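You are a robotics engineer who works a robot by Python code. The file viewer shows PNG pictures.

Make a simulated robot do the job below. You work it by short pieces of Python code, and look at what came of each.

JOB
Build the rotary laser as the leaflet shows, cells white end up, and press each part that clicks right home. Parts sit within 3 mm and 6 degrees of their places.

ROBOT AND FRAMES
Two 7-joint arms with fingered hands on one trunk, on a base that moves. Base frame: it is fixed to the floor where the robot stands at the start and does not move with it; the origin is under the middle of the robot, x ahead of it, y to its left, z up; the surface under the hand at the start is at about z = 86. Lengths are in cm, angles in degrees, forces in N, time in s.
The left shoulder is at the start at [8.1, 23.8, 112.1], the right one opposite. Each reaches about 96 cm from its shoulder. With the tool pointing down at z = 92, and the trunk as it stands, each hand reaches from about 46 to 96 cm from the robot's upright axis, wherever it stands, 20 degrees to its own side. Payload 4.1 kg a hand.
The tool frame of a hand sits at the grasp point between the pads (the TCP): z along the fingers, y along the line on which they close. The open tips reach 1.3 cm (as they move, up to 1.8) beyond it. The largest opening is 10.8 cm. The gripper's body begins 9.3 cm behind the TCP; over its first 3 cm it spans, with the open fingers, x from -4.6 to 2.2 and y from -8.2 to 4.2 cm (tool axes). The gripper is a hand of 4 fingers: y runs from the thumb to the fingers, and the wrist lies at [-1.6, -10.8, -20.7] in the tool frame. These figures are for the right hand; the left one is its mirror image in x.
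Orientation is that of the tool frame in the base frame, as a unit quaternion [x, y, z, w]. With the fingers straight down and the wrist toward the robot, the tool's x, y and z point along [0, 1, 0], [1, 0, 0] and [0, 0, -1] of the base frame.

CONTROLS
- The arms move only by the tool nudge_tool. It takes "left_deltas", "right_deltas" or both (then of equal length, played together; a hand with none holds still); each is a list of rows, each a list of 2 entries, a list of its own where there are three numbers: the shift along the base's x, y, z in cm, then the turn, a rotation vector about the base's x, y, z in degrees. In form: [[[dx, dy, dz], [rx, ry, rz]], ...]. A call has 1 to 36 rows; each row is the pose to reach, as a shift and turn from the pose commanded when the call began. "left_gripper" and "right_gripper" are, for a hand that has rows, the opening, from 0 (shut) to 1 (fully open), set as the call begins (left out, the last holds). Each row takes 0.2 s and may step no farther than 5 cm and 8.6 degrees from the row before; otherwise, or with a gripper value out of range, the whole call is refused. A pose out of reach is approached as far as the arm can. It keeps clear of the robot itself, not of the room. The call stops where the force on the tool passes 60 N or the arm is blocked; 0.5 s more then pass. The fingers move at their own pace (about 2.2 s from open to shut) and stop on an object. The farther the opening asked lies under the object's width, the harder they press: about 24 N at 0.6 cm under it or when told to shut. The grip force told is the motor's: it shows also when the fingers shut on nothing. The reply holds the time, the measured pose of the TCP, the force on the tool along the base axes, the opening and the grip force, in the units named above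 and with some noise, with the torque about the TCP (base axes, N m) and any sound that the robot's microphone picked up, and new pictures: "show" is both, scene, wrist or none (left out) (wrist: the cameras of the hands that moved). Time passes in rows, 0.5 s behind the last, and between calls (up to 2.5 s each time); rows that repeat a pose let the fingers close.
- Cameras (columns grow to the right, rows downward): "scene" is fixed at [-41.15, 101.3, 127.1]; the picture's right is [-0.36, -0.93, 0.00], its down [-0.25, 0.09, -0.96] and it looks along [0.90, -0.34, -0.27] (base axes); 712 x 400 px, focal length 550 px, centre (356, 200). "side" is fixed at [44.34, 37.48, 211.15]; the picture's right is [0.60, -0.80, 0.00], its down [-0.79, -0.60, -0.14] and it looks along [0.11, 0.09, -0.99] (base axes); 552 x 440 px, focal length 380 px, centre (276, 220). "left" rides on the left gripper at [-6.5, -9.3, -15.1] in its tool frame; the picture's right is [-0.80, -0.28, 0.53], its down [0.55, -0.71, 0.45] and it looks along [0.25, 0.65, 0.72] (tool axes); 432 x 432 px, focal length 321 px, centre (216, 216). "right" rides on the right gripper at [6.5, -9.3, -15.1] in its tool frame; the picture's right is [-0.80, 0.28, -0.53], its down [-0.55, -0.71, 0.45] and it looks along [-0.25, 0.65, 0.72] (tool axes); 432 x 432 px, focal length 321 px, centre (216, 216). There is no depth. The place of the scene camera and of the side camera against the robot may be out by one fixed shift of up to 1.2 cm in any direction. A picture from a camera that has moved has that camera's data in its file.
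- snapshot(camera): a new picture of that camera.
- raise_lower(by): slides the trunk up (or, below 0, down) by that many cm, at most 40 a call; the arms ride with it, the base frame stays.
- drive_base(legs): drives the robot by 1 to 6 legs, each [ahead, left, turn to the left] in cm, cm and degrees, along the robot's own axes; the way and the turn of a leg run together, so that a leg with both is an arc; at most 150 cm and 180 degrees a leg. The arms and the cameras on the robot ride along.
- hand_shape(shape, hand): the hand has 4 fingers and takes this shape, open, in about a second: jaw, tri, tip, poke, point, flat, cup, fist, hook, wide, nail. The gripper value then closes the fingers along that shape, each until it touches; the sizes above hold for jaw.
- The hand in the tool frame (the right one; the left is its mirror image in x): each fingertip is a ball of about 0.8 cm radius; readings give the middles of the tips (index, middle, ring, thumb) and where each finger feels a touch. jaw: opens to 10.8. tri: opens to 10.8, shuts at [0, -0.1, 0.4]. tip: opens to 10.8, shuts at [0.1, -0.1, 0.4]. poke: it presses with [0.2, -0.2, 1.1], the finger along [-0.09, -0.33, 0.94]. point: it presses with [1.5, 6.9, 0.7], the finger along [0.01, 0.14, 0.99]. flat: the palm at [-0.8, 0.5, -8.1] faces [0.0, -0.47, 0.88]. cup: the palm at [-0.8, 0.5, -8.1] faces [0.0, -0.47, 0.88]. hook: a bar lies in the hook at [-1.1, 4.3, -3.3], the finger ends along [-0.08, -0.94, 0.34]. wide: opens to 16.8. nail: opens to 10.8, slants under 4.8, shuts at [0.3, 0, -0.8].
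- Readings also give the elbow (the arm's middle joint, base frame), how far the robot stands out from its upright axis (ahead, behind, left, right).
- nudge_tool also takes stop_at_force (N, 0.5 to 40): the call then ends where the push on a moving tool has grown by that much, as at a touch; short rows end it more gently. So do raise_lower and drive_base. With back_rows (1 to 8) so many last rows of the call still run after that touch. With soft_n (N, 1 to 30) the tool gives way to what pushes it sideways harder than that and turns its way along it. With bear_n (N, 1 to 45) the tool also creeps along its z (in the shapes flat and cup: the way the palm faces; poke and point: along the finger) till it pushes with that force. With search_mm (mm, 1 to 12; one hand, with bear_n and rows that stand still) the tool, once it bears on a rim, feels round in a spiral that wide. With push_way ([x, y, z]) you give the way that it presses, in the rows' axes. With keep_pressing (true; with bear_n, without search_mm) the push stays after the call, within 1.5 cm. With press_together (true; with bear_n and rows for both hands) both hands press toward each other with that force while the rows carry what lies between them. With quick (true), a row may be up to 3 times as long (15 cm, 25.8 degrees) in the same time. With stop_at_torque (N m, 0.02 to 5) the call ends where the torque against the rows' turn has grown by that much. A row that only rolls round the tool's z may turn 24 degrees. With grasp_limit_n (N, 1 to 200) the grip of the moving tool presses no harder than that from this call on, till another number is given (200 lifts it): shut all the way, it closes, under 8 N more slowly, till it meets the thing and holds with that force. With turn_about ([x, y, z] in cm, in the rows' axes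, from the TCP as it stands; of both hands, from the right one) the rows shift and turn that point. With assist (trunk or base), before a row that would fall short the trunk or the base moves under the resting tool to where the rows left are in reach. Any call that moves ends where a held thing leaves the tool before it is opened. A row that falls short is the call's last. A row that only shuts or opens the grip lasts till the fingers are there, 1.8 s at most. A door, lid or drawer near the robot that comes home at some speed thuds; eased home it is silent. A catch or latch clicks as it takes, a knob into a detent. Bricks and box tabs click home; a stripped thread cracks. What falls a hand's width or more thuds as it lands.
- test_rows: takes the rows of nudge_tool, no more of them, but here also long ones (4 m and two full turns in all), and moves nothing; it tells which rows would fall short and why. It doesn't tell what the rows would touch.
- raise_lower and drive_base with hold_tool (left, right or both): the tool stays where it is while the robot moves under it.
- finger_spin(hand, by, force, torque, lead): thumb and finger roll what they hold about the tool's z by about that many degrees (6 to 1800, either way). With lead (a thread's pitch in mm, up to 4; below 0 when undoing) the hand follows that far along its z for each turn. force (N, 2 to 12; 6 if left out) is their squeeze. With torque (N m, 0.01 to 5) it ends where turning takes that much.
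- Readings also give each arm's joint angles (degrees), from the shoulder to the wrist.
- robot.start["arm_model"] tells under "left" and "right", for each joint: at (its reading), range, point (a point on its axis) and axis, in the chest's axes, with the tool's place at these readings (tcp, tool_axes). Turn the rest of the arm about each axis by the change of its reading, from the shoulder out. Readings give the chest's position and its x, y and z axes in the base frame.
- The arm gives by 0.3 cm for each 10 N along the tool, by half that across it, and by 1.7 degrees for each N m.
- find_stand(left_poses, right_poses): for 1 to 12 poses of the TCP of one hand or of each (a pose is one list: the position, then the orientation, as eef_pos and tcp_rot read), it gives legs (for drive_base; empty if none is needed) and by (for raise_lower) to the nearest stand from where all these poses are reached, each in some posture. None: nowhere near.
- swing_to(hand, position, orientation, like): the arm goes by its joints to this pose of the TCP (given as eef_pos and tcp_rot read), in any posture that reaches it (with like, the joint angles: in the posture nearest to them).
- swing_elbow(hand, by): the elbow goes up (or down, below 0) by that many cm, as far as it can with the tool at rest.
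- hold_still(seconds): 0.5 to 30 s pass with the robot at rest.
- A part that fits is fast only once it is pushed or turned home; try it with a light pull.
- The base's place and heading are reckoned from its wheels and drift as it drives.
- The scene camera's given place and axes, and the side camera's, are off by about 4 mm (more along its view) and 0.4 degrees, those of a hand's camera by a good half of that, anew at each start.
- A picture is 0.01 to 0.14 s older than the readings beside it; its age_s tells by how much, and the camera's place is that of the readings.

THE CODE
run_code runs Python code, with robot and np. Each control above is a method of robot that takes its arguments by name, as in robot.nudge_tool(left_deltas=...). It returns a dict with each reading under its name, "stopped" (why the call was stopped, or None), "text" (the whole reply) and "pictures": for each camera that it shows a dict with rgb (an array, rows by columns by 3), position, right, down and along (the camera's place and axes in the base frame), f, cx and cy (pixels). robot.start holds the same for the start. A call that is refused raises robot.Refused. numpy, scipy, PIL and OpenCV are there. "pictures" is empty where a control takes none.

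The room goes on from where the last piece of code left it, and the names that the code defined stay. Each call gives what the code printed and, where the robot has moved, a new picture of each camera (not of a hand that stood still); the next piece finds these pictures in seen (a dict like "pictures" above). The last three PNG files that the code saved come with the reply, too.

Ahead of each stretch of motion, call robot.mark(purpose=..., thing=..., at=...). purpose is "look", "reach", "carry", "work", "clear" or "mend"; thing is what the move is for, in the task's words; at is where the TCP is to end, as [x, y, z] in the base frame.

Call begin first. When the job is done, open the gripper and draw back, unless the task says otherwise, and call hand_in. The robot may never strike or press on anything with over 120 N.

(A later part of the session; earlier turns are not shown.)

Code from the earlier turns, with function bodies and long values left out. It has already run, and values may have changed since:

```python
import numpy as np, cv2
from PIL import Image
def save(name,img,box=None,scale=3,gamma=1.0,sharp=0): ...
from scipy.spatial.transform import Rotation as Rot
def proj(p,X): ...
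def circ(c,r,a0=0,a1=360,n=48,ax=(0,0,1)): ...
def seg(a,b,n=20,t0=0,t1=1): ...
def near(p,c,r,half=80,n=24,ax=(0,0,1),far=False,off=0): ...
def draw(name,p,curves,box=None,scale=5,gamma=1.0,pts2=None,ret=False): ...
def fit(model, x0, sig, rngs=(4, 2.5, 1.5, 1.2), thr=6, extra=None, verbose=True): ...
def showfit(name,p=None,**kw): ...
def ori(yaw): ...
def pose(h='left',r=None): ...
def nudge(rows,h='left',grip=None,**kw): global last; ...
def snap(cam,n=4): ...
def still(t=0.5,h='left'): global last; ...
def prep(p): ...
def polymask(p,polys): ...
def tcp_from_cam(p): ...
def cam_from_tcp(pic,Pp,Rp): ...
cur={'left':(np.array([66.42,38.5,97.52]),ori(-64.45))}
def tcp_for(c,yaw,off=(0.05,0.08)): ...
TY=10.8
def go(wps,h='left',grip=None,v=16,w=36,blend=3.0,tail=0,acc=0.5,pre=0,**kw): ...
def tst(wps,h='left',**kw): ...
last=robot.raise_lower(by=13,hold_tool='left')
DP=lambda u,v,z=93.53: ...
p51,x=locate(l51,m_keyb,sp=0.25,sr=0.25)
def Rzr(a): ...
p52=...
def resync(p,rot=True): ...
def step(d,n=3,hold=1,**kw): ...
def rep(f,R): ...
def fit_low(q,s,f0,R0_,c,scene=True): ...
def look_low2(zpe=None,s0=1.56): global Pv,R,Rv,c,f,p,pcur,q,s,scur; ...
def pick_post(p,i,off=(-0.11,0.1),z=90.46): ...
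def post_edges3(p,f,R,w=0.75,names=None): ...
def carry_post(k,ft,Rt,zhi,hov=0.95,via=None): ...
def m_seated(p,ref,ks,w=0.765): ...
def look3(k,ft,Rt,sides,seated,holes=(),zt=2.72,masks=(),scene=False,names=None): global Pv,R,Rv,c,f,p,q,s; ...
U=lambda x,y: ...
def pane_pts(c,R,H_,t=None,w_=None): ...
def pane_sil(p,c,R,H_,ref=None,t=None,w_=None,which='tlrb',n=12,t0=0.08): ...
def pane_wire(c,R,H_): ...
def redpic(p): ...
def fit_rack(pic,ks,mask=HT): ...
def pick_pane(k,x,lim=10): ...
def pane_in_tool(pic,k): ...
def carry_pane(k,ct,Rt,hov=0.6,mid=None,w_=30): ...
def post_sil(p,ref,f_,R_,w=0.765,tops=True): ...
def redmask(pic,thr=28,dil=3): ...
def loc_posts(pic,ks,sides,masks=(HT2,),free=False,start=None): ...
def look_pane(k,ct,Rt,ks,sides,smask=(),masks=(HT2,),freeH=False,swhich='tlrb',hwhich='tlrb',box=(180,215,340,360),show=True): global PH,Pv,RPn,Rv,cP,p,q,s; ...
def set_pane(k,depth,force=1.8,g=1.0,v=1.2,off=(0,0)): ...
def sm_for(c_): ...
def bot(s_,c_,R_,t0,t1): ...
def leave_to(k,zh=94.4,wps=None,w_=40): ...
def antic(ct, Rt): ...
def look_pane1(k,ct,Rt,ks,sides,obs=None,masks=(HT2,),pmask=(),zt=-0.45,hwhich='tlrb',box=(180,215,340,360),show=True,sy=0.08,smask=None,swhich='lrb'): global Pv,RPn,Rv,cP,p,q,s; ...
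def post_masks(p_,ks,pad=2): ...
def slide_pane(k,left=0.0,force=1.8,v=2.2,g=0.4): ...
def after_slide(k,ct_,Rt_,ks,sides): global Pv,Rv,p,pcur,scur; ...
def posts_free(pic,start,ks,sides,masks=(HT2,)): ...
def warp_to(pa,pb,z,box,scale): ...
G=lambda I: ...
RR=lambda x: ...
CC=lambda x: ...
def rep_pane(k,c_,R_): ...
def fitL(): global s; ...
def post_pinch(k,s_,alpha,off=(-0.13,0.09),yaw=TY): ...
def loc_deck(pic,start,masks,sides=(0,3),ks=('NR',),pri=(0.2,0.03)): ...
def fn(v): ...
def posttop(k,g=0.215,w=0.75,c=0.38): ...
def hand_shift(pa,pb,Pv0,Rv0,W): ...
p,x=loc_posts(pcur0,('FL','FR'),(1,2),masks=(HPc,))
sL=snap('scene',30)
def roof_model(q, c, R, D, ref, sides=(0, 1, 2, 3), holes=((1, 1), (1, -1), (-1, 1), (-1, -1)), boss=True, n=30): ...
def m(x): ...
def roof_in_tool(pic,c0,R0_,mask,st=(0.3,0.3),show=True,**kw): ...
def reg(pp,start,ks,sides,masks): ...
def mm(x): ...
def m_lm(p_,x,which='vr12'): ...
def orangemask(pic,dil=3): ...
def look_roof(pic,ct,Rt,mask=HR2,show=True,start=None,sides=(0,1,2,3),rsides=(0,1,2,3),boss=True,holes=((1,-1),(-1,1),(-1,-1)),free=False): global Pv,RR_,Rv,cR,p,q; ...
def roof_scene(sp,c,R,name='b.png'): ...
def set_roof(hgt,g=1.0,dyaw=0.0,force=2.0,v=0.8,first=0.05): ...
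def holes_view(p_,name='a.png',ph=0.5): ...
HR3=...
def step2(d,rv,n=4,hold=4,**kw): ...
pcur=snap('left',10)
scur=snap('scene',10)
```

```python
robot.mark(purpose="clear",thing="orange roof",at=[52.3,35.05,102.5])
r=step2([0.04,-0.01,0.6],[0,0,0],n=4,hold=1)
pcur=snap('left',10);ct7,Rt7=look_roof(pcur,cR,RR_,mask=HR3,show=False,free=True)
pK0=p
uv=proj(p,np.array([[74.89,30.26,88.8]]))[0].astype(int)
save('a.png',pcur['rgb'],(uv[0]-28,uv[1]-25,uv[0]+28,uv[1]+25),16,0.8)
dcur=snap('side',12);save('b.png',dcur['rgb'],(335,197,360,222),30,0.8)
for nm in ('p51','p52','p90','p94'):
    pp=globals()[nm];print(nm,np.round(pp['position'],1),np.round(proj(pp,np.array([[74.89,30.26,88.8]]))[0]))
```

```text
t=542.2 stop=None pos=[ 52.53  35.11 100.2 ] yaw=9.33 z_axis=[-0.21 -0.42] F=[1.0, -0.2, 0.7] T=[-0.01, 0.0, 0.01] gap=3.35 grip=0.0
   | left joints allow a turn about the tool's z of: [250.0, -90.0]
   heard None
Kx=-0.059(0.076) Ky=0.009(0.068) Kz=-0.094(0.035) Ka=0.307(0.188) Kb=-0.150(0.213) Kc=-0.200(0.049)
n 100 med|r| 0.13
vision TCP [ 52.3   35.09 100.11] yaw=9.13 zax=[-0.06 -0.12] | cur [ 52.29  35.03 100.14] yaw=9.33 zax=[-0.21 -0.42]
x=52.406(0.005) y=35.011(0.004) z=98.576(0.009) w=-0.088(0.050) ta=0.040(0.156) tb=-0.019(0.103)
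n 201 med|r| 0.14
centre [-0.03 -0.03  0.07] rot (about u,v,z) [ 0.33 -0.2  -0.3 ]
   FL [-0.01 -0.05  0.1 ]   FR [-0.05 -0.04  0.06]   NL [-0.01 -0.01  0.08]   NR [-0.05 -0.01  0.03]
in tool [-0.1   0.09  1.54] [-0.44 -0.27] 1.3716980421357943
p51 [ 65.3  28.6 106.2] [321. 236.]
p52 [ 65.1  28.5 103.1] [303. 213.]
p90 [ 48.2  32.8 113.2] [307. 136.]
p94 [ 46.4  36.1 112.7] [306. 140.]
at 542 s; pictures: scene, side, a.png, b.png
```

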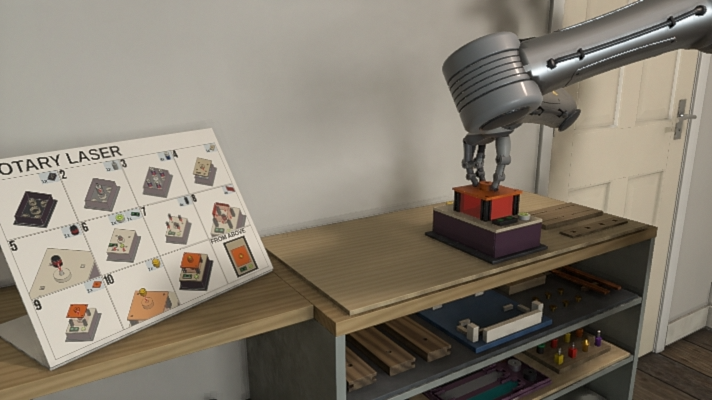

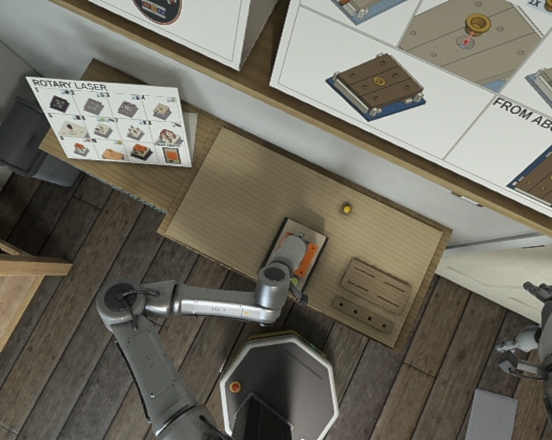

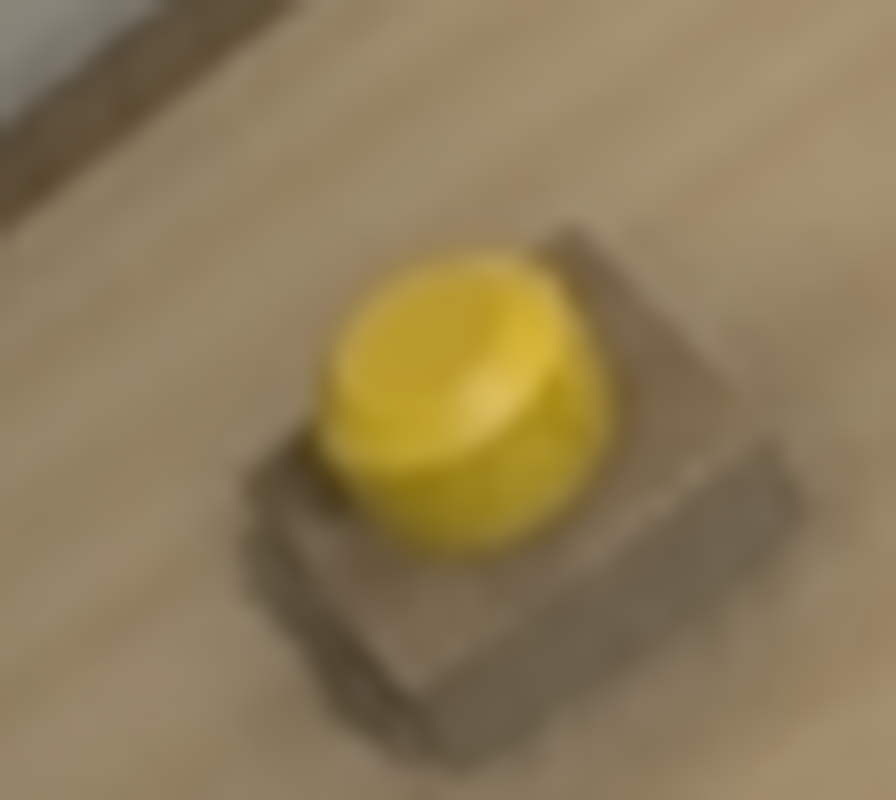

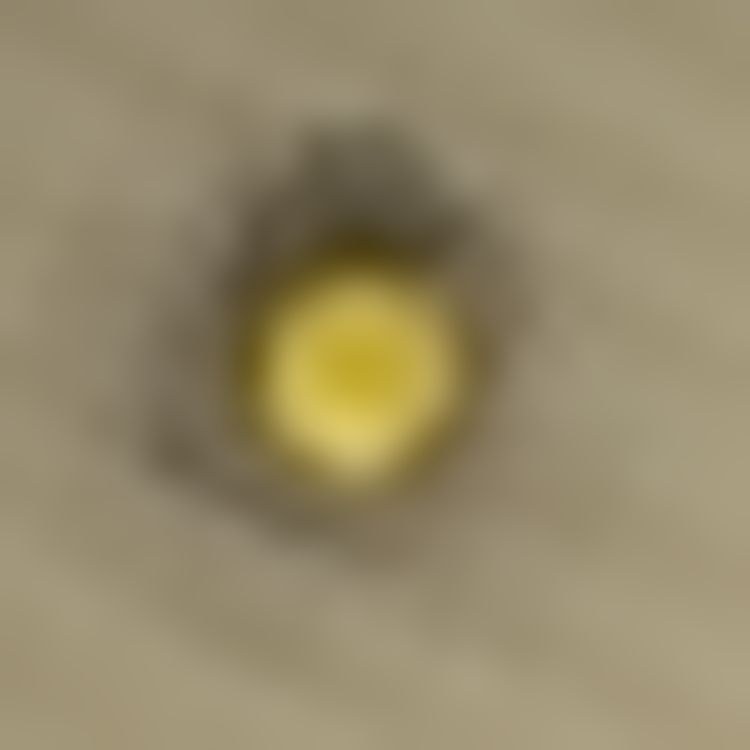

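```python
ims=[]
for pp in (p51,p52):
    uv=proj(pp,np.array([[74.89,30.26,88.8]]))[0].astype(int)
    ims.append(draw('',pp,[circ([74.89,30.26,89.48],0.75),circ([74.89,30.26,89.2],1.1),circ([74.89,30.26,88.3],1.1)],box=(uv[0]-40,uv[1]-40,uv[0]+40,uv[1]+50),scale=7,gamma=0.8,ret=True))
Image.fromarray(np.hstack(ims)).save('a.png')
save('b.png',sL['rgb'],(150,270,185,300),22,0.9,sharp=0.5)
```

```text
at 542 s; pictures: a.png, b.png
```

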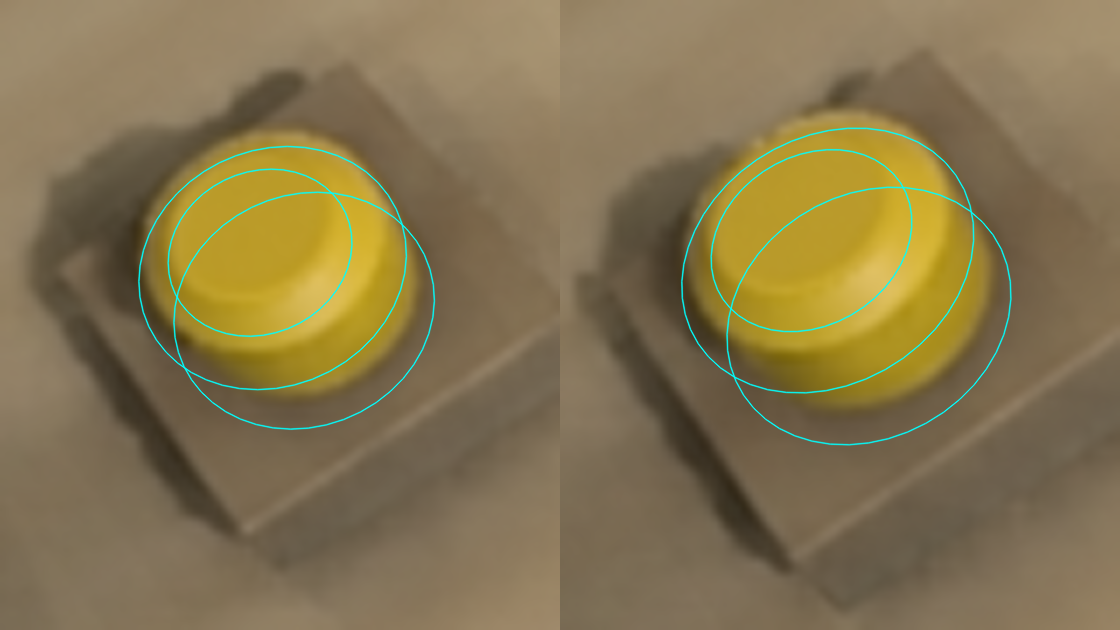

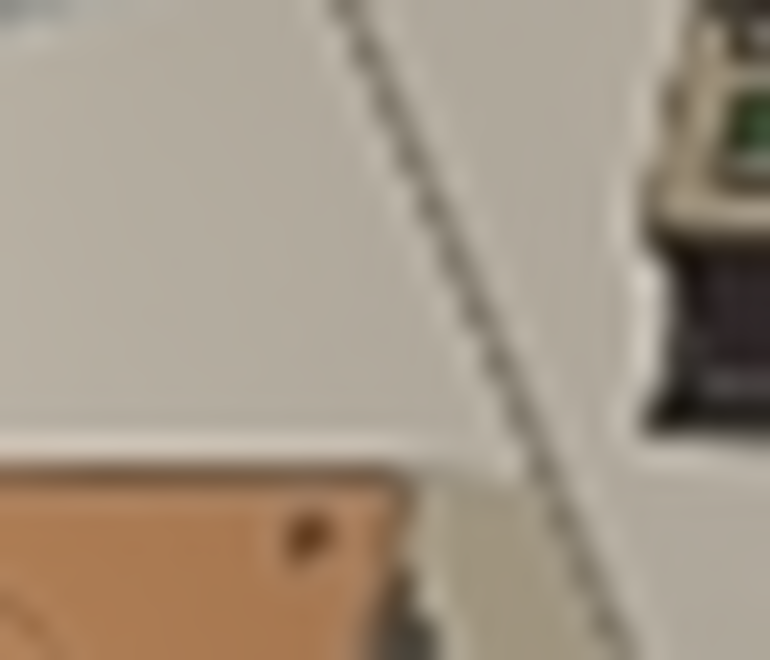

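```python
def sil_lines(p_,c,r,z0,z1,ax=(0,0,1),n=6):
    ax=np.asarray(ax,float);d=p_['position']-c;d=d-ax*(d@ax);D=np.linalg.norm(d);d/=D;t=np.cross(ax,d);cs=r/D;sn=np.sqrt(1-cs*cs)
    return [(p_,seg(c+r*(cs*d+s_*sn*t)+ax*z0,c+r*(cs*d+s_*sn*t)+ax*z1,n,0.1,0.9)) for s_ in(1,-1)]
def knob_model(p_,ref,c,x,ax=(0,0,1),flat=True):
    ax=np.asarray(ax,float)
    o=[(p_,near(ref,c,x['r'],70,20,ax=ax)),(p_,near(ref,c+ax*x['hs'],x['r'],65,18,ax=ax)),(p_,near(ref,c+ax*x['hs'],x['r'],60,16,ax=ax,far=True))]
    if flat: o.append((p_,near(ref,c+ax*x['ht'],x['rt'],70,14,ax=ax)))
    return o+sil_lines(p_,c,x['r'],0,x['hs'],ax)
def block_model(p_,c,x):
    F=lambda u,v,w=0:c+Rzr(x['bw']).apply([u,v,w]);b=x['b'];h=x['bh']
    return [(p_,seg(F(-b,-b),F(-b,b),12,0.1,0.9)),(p_,seg(F(-b,-b,-h),F(-b,b,-h),12,0.1,0.9)),(p_,seg(F(-b,b),F(b,b),12,0.1,0.9))]
pa_,pb_=[{k:v for k,v in prep(pp).items() if k!='mask'} for pp in (p51,p52)];pk_={k:v for k,v in pK0.items() if k!='mask'}
def m(x):
    o=[]
    for pp,t in ((pa_,'a'),(pb_,'b'),(pk_,'c')):
        c=np.array([x[t+'x'],x[t+'y'],x['z']]);o+=knob_model(pp,pp,c,x,flat=t!='c')+block_model(pp,c,x)
    return o
x0=dict(ax=75.0,ay=30.33,bx=75.0,by=30.33,cx=74.9,cy=30.3,z=88.4,r=1.02,hs=0.9,ht=1.2,rt=0.7,b=1.7,bh=1.3,bw=12)
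xk=fit(m,x0,{**{k:0.2 for k in x0},'bw':4},rngs=(4,3,2,1.5,1.2),thr=4)
Image.fromarray(np.hstack([showfit('',p=pp,box=tuple(np.r_[uv-[40,40],uv+[45,55]]),scale=6.5,gamma=0.8,ret=True) for pp in (pa_,pb_) for uv in [proj(pp,np.array([[74.89,30.26,88.8]]))[0].astype(int)]])).save('a.png')
```

```text
ax=75.025(0.055) ay=30.211(0.010) bx=75.007(0.068) by=30.211(0.012) cx=74.746(0.118) cy=30.186(0.018) z=88.451(0.101) r=0.986(0.007) hs=0.945(0.013) ht=1.280(0.047) rt=0.668(0.022) b=1.837(0.014) bh=1.086(0.024) bw=11.233(0.342)
n 283 med|r| 0.22
at 542 s; pictures: a.png
```

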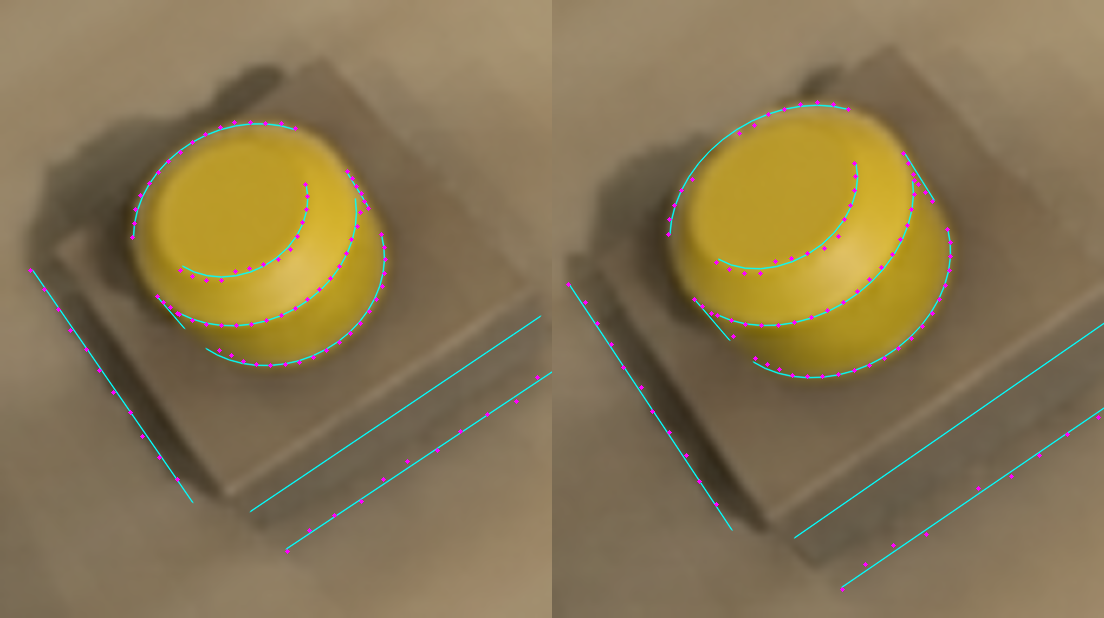

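```python
resync(p,rot=False);Pc,Rc=cur['left'];print(last['left_elbow'])
KC=np.array([74.95,30.2])
T=tcp_for([*KC,93.0],TY,off=(0.05,0.15))
robot.mark(purpose="reach",thing="yellow knob",at=[float(T[0]),float(T[1]),89.55])
r=go([((Pc[0],Pc[1],101.9),None)],v=4,acc=0.4);print(r.get('heard'),r.get('left_touch'))
wp=[((54.0,34.7,103.0),None),((66,32,102.0),ori(TY)),((T[0]-0.5,T[1]+0.1,97),None),(T,None)]
tst(wp)
r=go(wp,grip=3.2,v=13,blend=3,acc=0.7,tail=1);print(r.get('heard'),r['left_elbow'])
pcur=snap('left',8);save('a1.png',pcur['rgb'],(150,180,350,380),5,0.8)
```

```text
[17.3, 59.06, 123.18]
t=543.6 stop=None pos=[ 52.54  35.01 101.88] yaw=9.33 z_axis=[-0.21 -0.42] F=[0.7, -0.5, -0.1] T=[-0.02, 0.02, -0.01] gap=3.35 grip=0.1
   | left joints allow a turn about the tool's z of: [250.0, -90.0]
None None
9 every row is in reach
t=546.9 stop=None pos=[74.92 30.06 92.87] yaw=10.71 z_axis=[-0.41  0.04] F=[0.2, 0.1, 0.4] T=[-0.01, -0.01, 0.01] gap=3.25 grip=0.0
   | left joints allow a turn about the tool's z of: [90.0, -100.0]
None [33.78, 45.7, 116.36]
at 547 s; pictures: scene, left, side, a1.png
```

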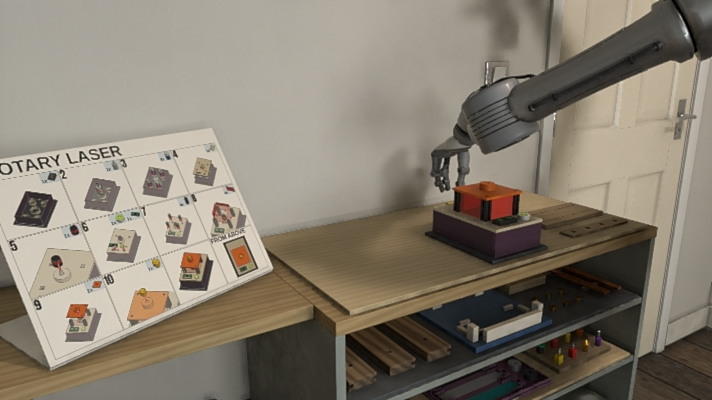

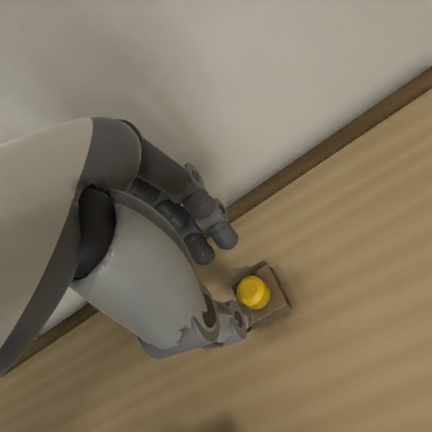

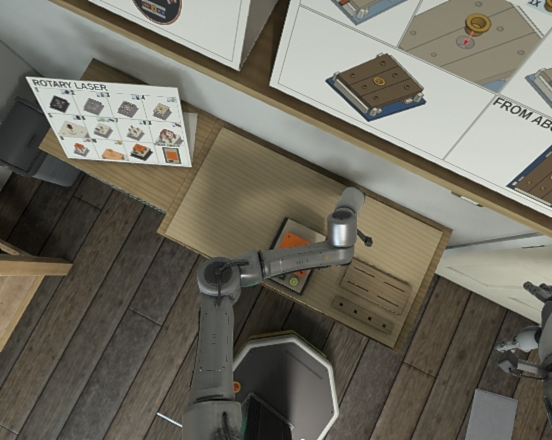

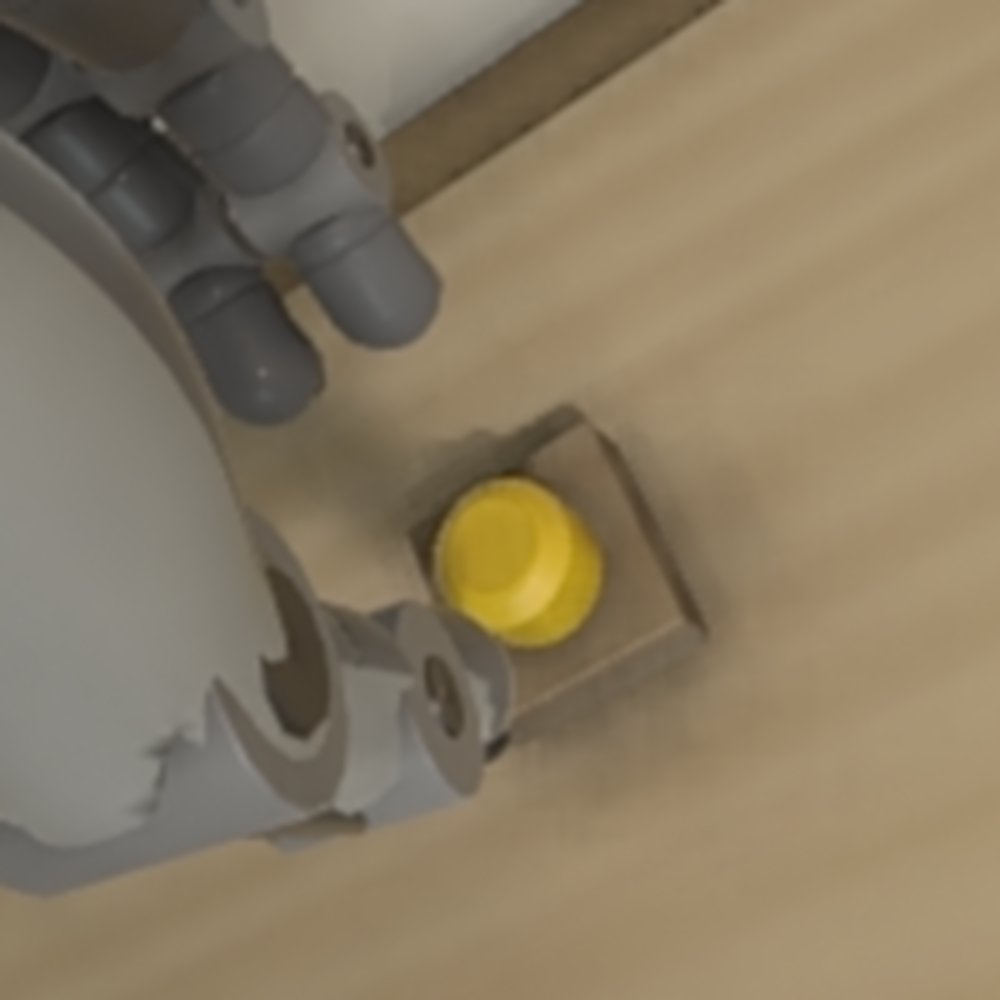

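```python
pK1=polymask(cam_from_tcp(pcur,cur['left'][0],pose()[1]),[HR3])
def block_model(p_,c,x,e='nNlrf'):
    F=lambda u,v,w=0:c+Rzr(x['bw']).apply([u+x['bu'],v+x['bv'],w]);b=x['b'];h=x['bh'];S=lambda a,b_,t0=0.1,t1=0.9:seg(a,b_,10,t0,t1)
    D={'n':(p_,S(F(-b,-b),F(-b,b))),'N':(p_,S(F(-b,-b,-h),F(-b,b,-h))),'l':(p_,S(F(-b,b),F(b,b))),'r':(p_,S(F(-b,-b),F(b,-b))),'f':(p_,S(F(b,-b),F(b,b),0.05,0.3))}
    return [D[k] for k in e]
def m(x):
    o=[]
    for pp,t,e in ((pa_,'a','nlrf'),(pb_,'b','nlrf'),(pk_,'c','nlr'),(pK1,'d','nrf')):
        c=np.array([x[t+'x'],x[t+'y'],x['z']]);o+=knob_model(pp,pp,c,x,flat=t!='c')+block_model(pp,c,x,e)
    return o
x0=dict(ax=75.15,ay=30.23,bx=75.15,by=30.23,cx=74.95,cy=30.22,dx=75.0,dy=30.25,z=88.23,r=1.0,hs=0.95,ht=1.28,rt=0.68,b=1.5,bh=1.2,bw=11,bu=0,bv=0)
xk=fit(m,x0,{**{k:0.2 for k in x0},'bw':3,'z':0.02,'bu':0.05,'bv':0.05,'b':0.05},rngs=(3,2,1.5,1.2),thr=3)
Image.fromarray(np.hstack([showfit('',p=pp,box=tuple(np.r_[uv-[40,40],uv+[45,50]]),scale=6.5,gamma=0.8,ret=True) for pp in (pb_,pK1) for uv in [proj(pp,np.array([[74.95,30.26,88.8]]))[0].astype(int)]])).save('a.png')
```

```text
ax=75.136(0.012) ay=30.223(0.005) bx=75.144(0.015) by=30.235(0.005) cx=74.936(0.028) cy=30.198(0.011) dx=75.128(0.010) dy=30.192(0.010) z=88.234(0.020) r=0.994(0.003) hs=0.976(0.010) ht=1.217(0.045) rt=0.643(0.020) b=1.595(0.003) bh=1.200(0.200) bw=11.159(0.195) bu=-0.056(0.007) bv=-0.008(0.005)
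n 420 med|r| 0.16
at 547 s; pictures: a.png
```

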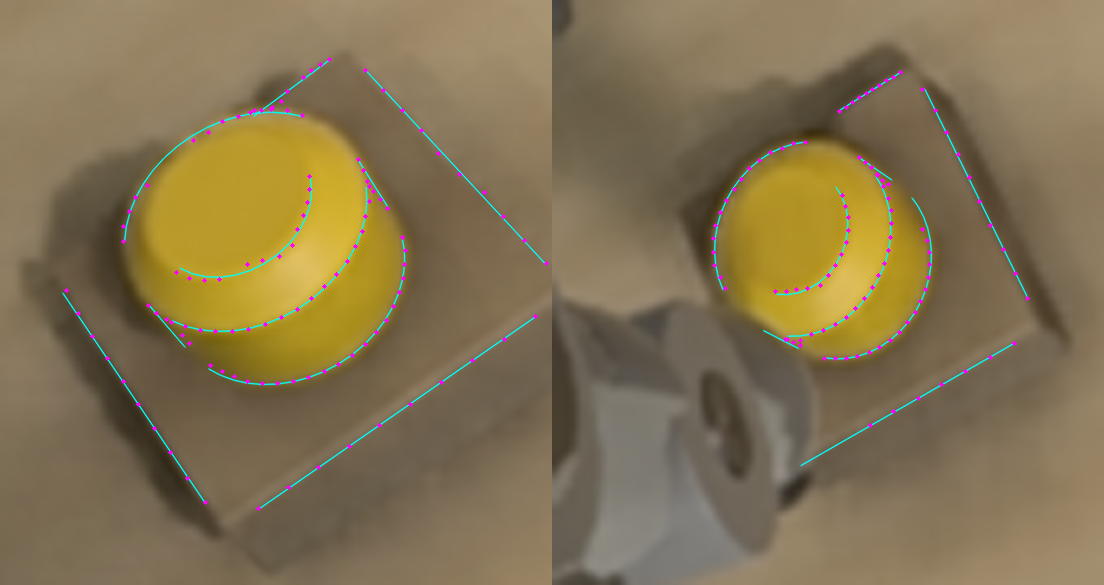

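```python
KD={k:xk[k] for k in ('r','hs','ht','rt','b','bh','bw','bu','bv')};KD['ht']=1.25
Rk=Rot.from_rotvec(np.radians(-3)*Rzr(TY).apply([0,1,0]))*ori(TY)
Kc=np.array([xk['dx'],xk['dy'],xk['z']])
T=Kc+[0,0,0.9]-Rk.apply([0.0,0.12,0.40]);print(T)
r=go([(np.r_[T[:2],91.3],Rk),(T,None)],grip=2.6,v=2.5,blend=0.5,acc=0.4,stop_at_force=2.5,tail=1);print(r.get('heard'),r.get('left_touch'),r['left_fingertips'],r['left_elbow'])
pcur=snap('left',8)
HK=[(0,140),(95,115),(135,122),(150,140),(190,155),(200,170),(222,195),(238,232),(239,248),(228,254),(214,266),(200,268),(203,288),(216,298),(240,297),(255,312),(255,338),(247,350),(205,358),(150,362),(135,340),(72,292),(0,375)]
pK2=polymask(cam_from_tcp(pcur,cur['left'][0],pose()[1]),[HK])
def m(x):
    c=np.array([x['x'],x['y'],x['z']]);return knob_model(pK2,pK2,c,KD)+block_model(pK2,c,KD,'nrf')
x=fit(m,dict(x=Kc[0],y=Kc[1],z=Kc[2]),dict(x=.15,y=.15,z=.1),rngs=(3,2,1.5,1.2),thr=3)
Pv,Rv=tcp_from_cam(pK2);print('knob base in tool',Rv.inv().apply(np.array([x['x'],x['y'],x['z']])-Pv),'top of side',Rv.inv().apply(np.array([x['x'],x['y'],x['z']+0.98])-Pv))
showfit('a.png',box=(175,215,285,335),scale=8,gamma=0.8)
```

```text
[74.99 30.17 89.53]
t=549.2 stop=None pos=[75.1  30.15 89.53] yaw=10.71 z_axis=[2.73 0.42] F=[0.6, 0.3, 0.9] T=[-0.02, -0.01, -0.02] gap=2.64 grip=0.0
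   | left joints allow a turn about the tool's z of: [50.0, -100.0]
None None [[-0.87, 1.98, 0.4], [0.91, 2.06, 0.37], [2.75, -0.78, -6.01], [0.08, -2.02, 0.28]] [32.32, 44.94, 114.11]
x=75.103(0.027) y=30.156(0.023) z=88.178(0.045)
n 91 med|r| 0.31
knob base in tool [-0.03  0.05  1.35] top of side [-0.03  0.09  0.37]
a.png box (175, 215, 285, 335) scale 8
at 549 s; pictures: scene, left, side, a.png
```

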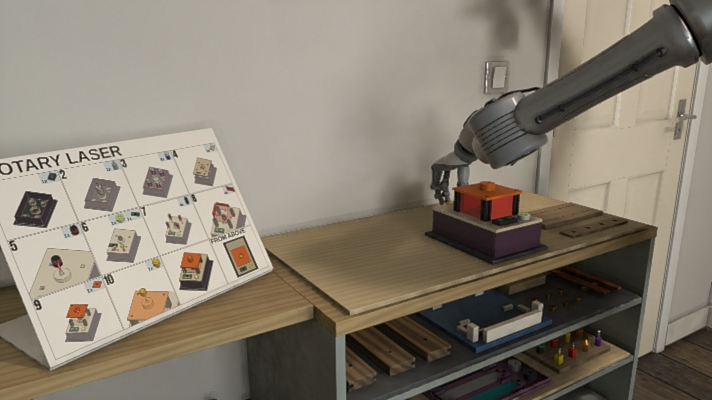

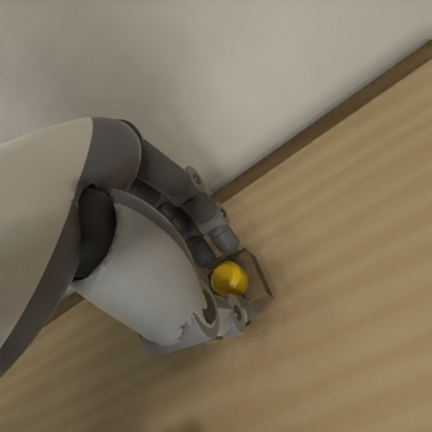

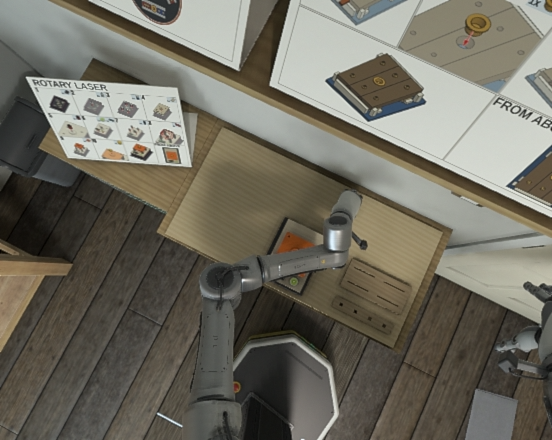

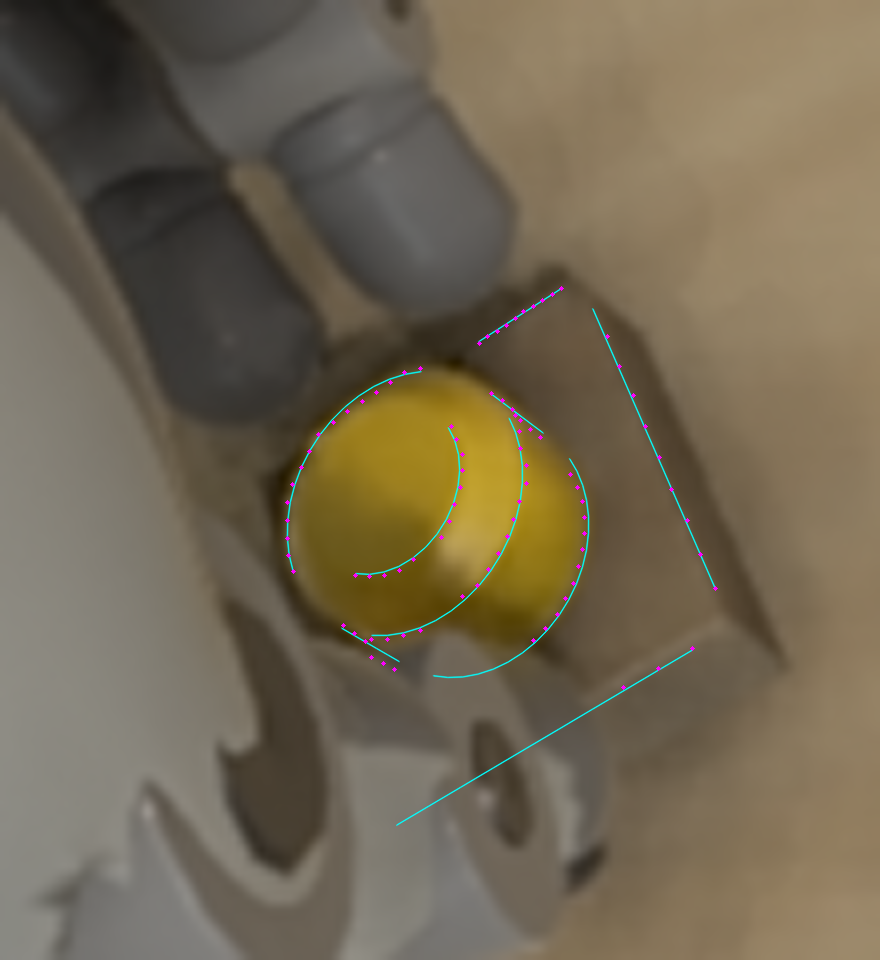

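```python
r=step([-0.02,-0.02,-0.09],n=1,hold=6,grip=0.0,grasp_limit_n=4.0)
print(r['left_fingertips'])
pcur=snap('left',8);save('a.png',pcur['rgb'],(175,215,285,335),8,0.8)
```

```text
t=551.5 stop=None pos=[75.09 30.15 89.46] yaw=10.71 z_axis=[2.73 0.42] F=[-0.1, -0.6, 1.2] T=[0.02, -0.02, -0.02] gap=1.31 grip=3.8
   | left_mean force: [-0.21, -0.07, 1.27]
   | left_touch: [[-0.5, 1.02, 0.5], [0.61, 1.06, 0.53], -, [-0.06, -0.79, 0.38]]
   | left joints allow a turn about the tool's z of: [50.0, -100.0]
   heard None
[[-1.02, 1.48, 0.36], [0.88, 1.43, 0.34], [2.7, -0.77, -6.61], [-0.02, -1.5, 0.3]]
at 551 s; pictures: scene, left, side, a.png
```

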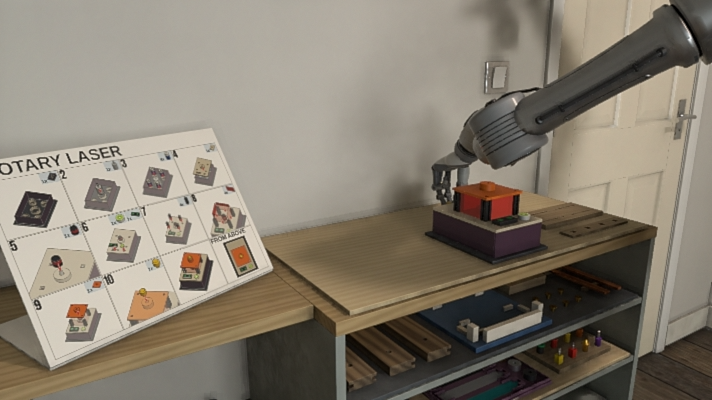

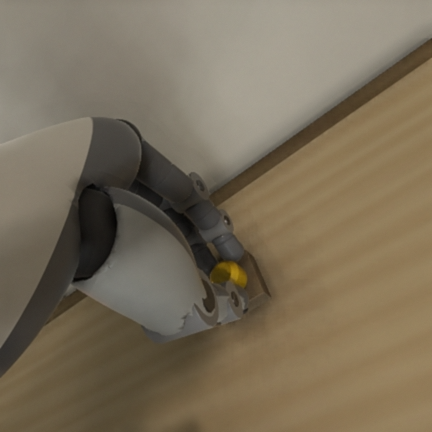

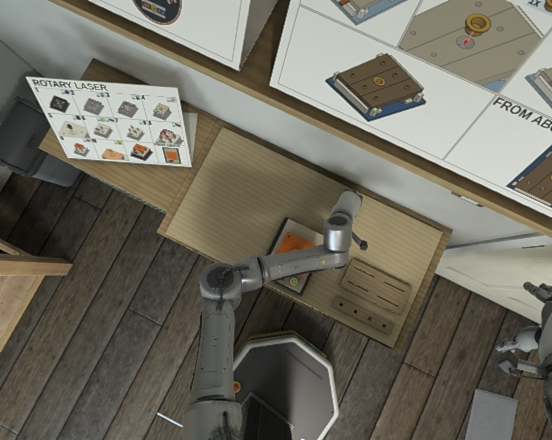

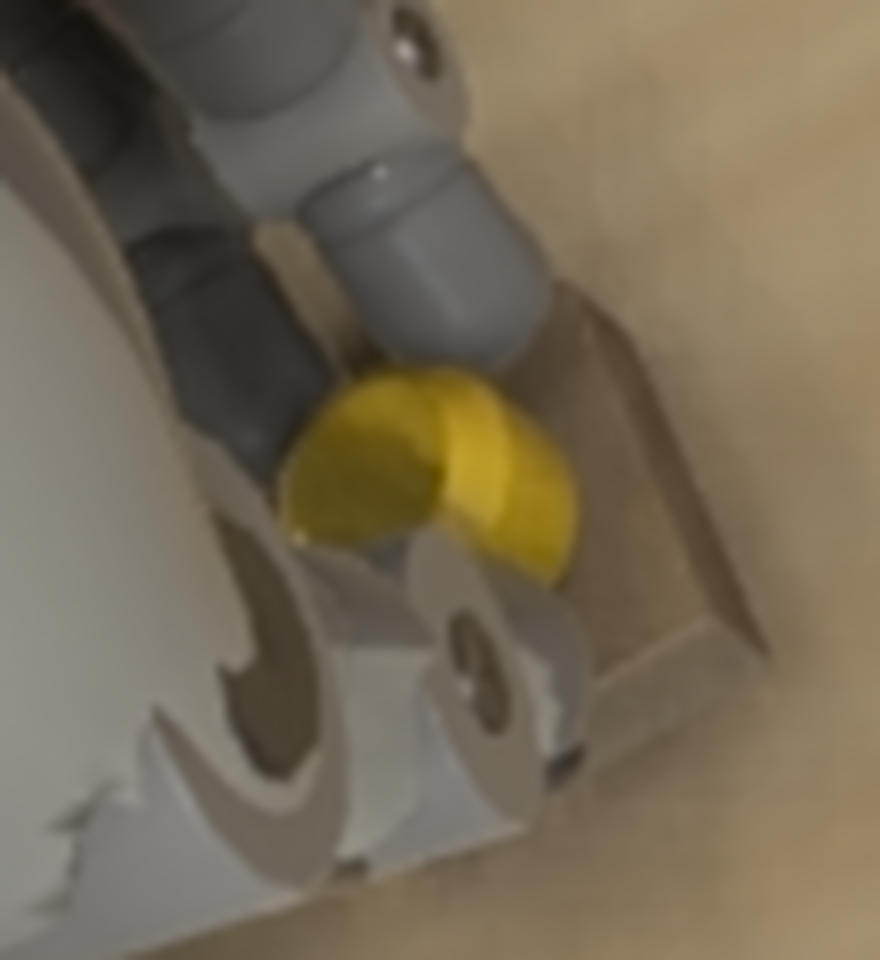

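```python
pK3=pcur
robot.mark(purpose="carry",thing="yellow knob",at=[52.3,35.0,101.2])
r=go([(cur['left'][0]+[0,0,0.65],None)],v=1.2,acc=0.3,tail=1);print(r.get('left_touch'),r.get('heard'))
pcur=snap('left',8)
save('a.png',np.hstack([pK3['rgb'][240:320,195:280],pcur['rgb'][240:320,195:280]]),None,7,0.8)
```

```text
t=552.8 stop=None pos=[75.21 30.08 90.04] yaw=10.71 z_axis=[2.73 0.42] F=[-0.2, 0.7, -0.7] T=[-0.04, 0.01, 0.01] gap=1.22 grip=4.1
   | left_touch: [[-0.55, 0.97, 0.48], [0.59, 1.02, 0.5], -, [0.04, -0.84, 0.41]]
   | left joints allow a turn about the tool's z of: [50.0, -100.0]
[[-0.55, 0.97, 0.48], [0.59, 1.02, 0.5], None, [0.04, -0.84, 0.41]] None
at 553 s; pictures: scene, left, side, a.png
```

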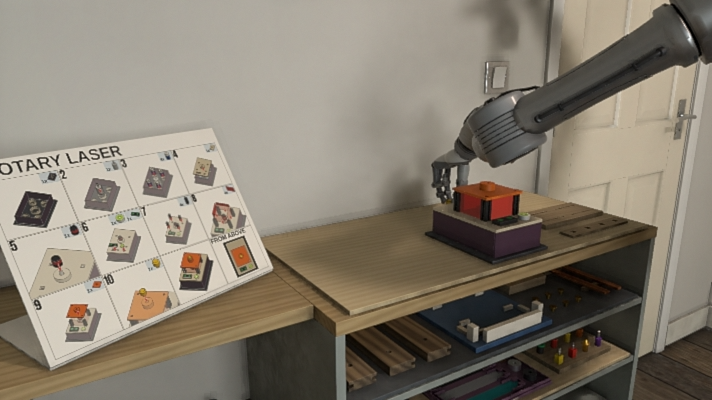

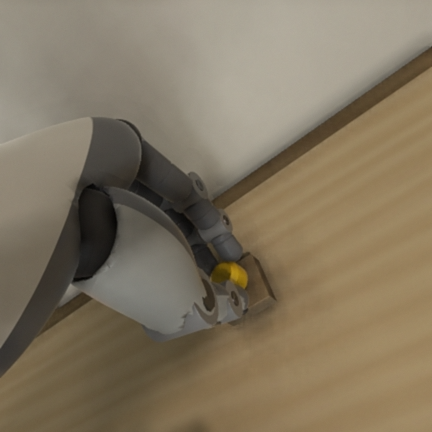

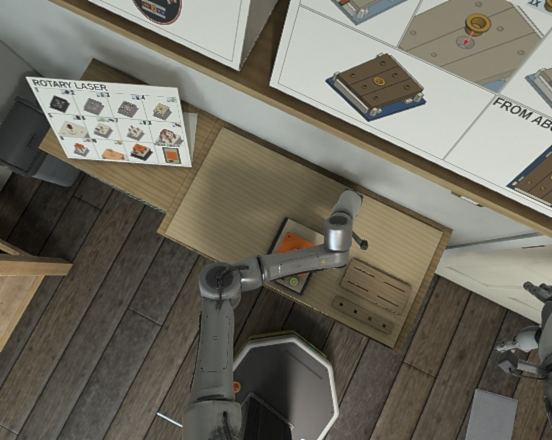

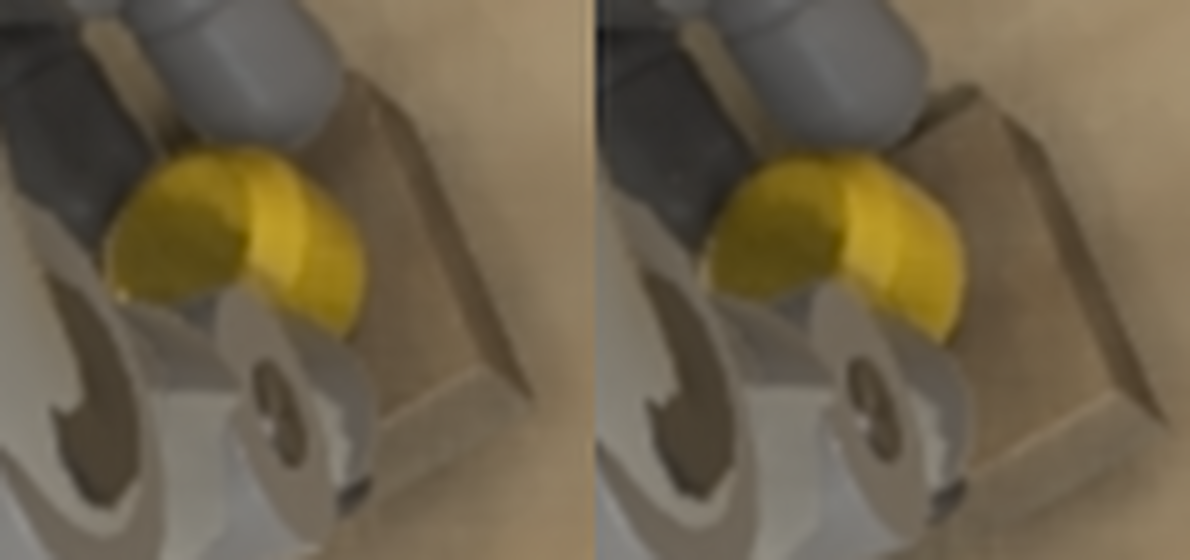

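```python
pK4=pcur
r=still(1.5)
pcur=snap('left',8)
def yel(pic):
    a=np.asarray(pic['rgb'],float);y=np.clip((a[...,0]+a[...,1])/2-a[...,2],0,None)/(a.sum(-1)/3+5);w=np.clip((y[250:310,200:262]-0.7)/0.4,0,1)
    yy,xx=np.mgrid[250:310,200:262];return w.sum().round(1),np.round([(w*xx).sum()/w.sum(),(w*yy).sum()/w.sum()],2)
print(yel(pK3),yel(pK4),yel(pcur))
save('a.png',np.hstack([pK4['rgb'][240:320,195:280],pcur['rgb'][240:320,195:280]]),None,7,0.8)
```

```text
t=554.3 stop=None pos=[75.21 30.08 90.03] yaw=10.71 z_axis=[2.73 0.42] F=[0.4, -0.1, 0.1] T=[0.0, 0.03, 0.01] gap=1.37 grip=4.4
   | left_mean force: [0.03, 0.05, -0.14]
   | left_touch: [[-0.52, 0.95, 0.47], [0.57, 0.94, 0.5], -, [-0.01, -0.8, 0.39]]
(np.float64(505.5), array([229.71, 272.62])) (np.float64(496.9), array([229.96, 272.97])) (np.float64(509.9), array([229.58, 272.98]))
at 554 s; pictures: scene, side, a.png
```

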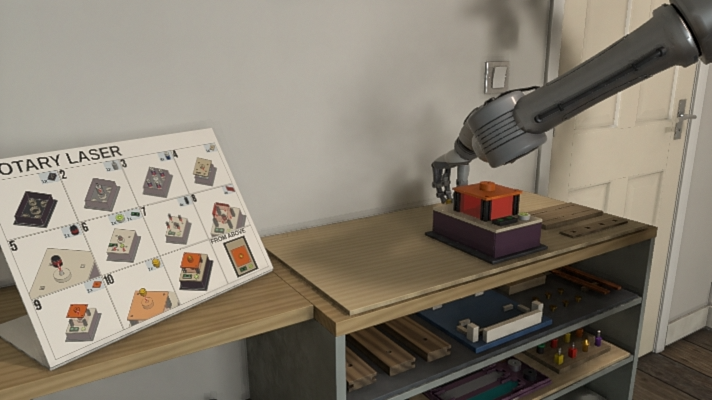

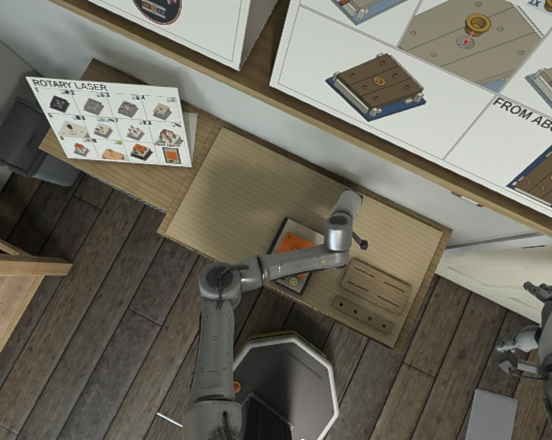

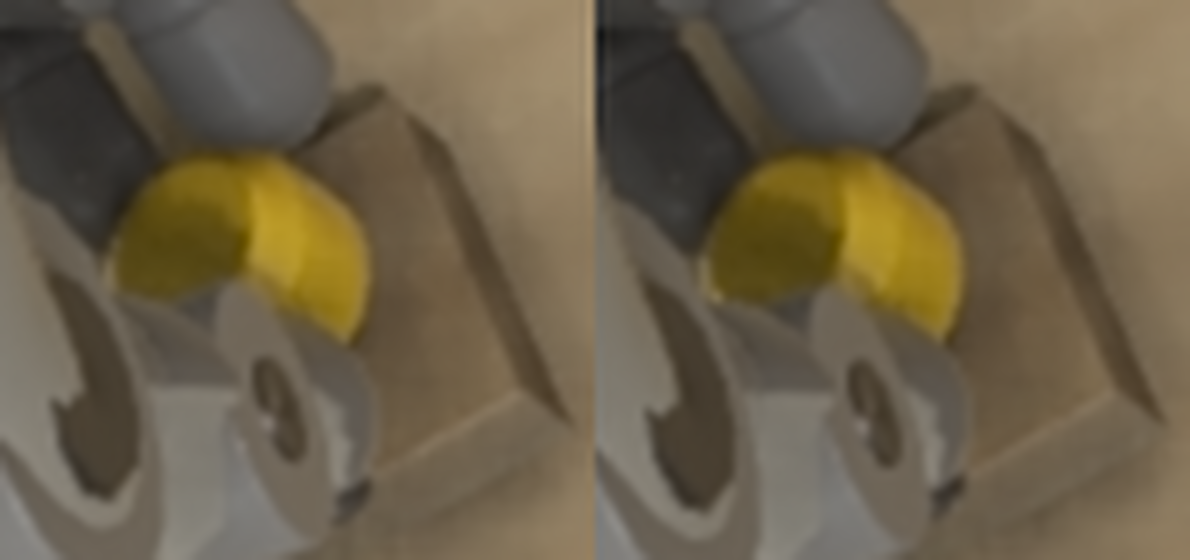

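```python
Pc,Rc=cur['left']
kt=np.array([-0.02,0.07,1.29])   # middle of the knob's underside in the tool frame
BOSS=DP(0,0,98.57+1.41)
Ph=BOSS+[0,0,1.75]-Rk.apply(kt);print(Ph)
r=go([(Pc+[0,0,1.4],None)],v=2.5,acc=0.3);print(r.get('left_touch'))
wp=[((74.0,30.4,97.0),None),((66,32,103.8),None),((Ph[0]+1.0,Ph[1]-0.2,Ph[2]+0.9),None),(Ph,None)]
tst(wp)
r=go(wp,v=11,blend=2.5,acc=0.7,tail=1);print(r.get('heard'),r.get('left_touch'))
pcur=snap('left',10);scur=snap('scene',16);print(yel(pcur))
save('a1.png',pcur['rgb'],(160,180,400,420),4.2,0.8)
save('a2.png',scur['rgb'],(465,160,510,200),22,0.8)
```

```text
[ 52.29  35.04 103.01]
t=555.8 stop=None pos=[75.02 30.16 91.61] yaw=10.71 z_axis=[2.73 0.42] F=[0.6, 0.4, 0.1] T=[-0.03, 0.01, -0.03] gap=1.26 grip=4.1
   | left_touch: [[-0.44, 0.98, 0.56], [0.69, 1.01, 0.51], -, [-0.03, -0.83, 0.37]]
   | left joints allow a turn about the tool's z of: [50.0, -100.0]
[[-0.44, 0.98, 0.56], [0.69, 1.01, 0.51], None, [-0.03, -0.83, 0.37]]
10 every row is in reach
t=560.1 stop=None pos=[ 52.49  35.02 103.14] yaw=10.71 z_axis=[2.73 0.42] F=[1.5, 0.4, 0.0] T=[0.02, -0.04, -0.01] gap=1.42 grip=4.4
   | left_touch: [[-0.54, 1.05, 0.46], [0.61, 1.05, 0.51], -, [-0.01, -0.71, 0.39]]
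   | left joints allow a turn about the tool's z of: [250.0, -80.0]
None [[-0.54, 1.05, 0.46], [0.61, 1.05, 0.51], None, [-0.01, -0.71, 0.39]]
(np.float64(1321.4), array([243.17, 275.24]))
at 560 s; pictures: scene, left, side, a1.png, a2.png
```

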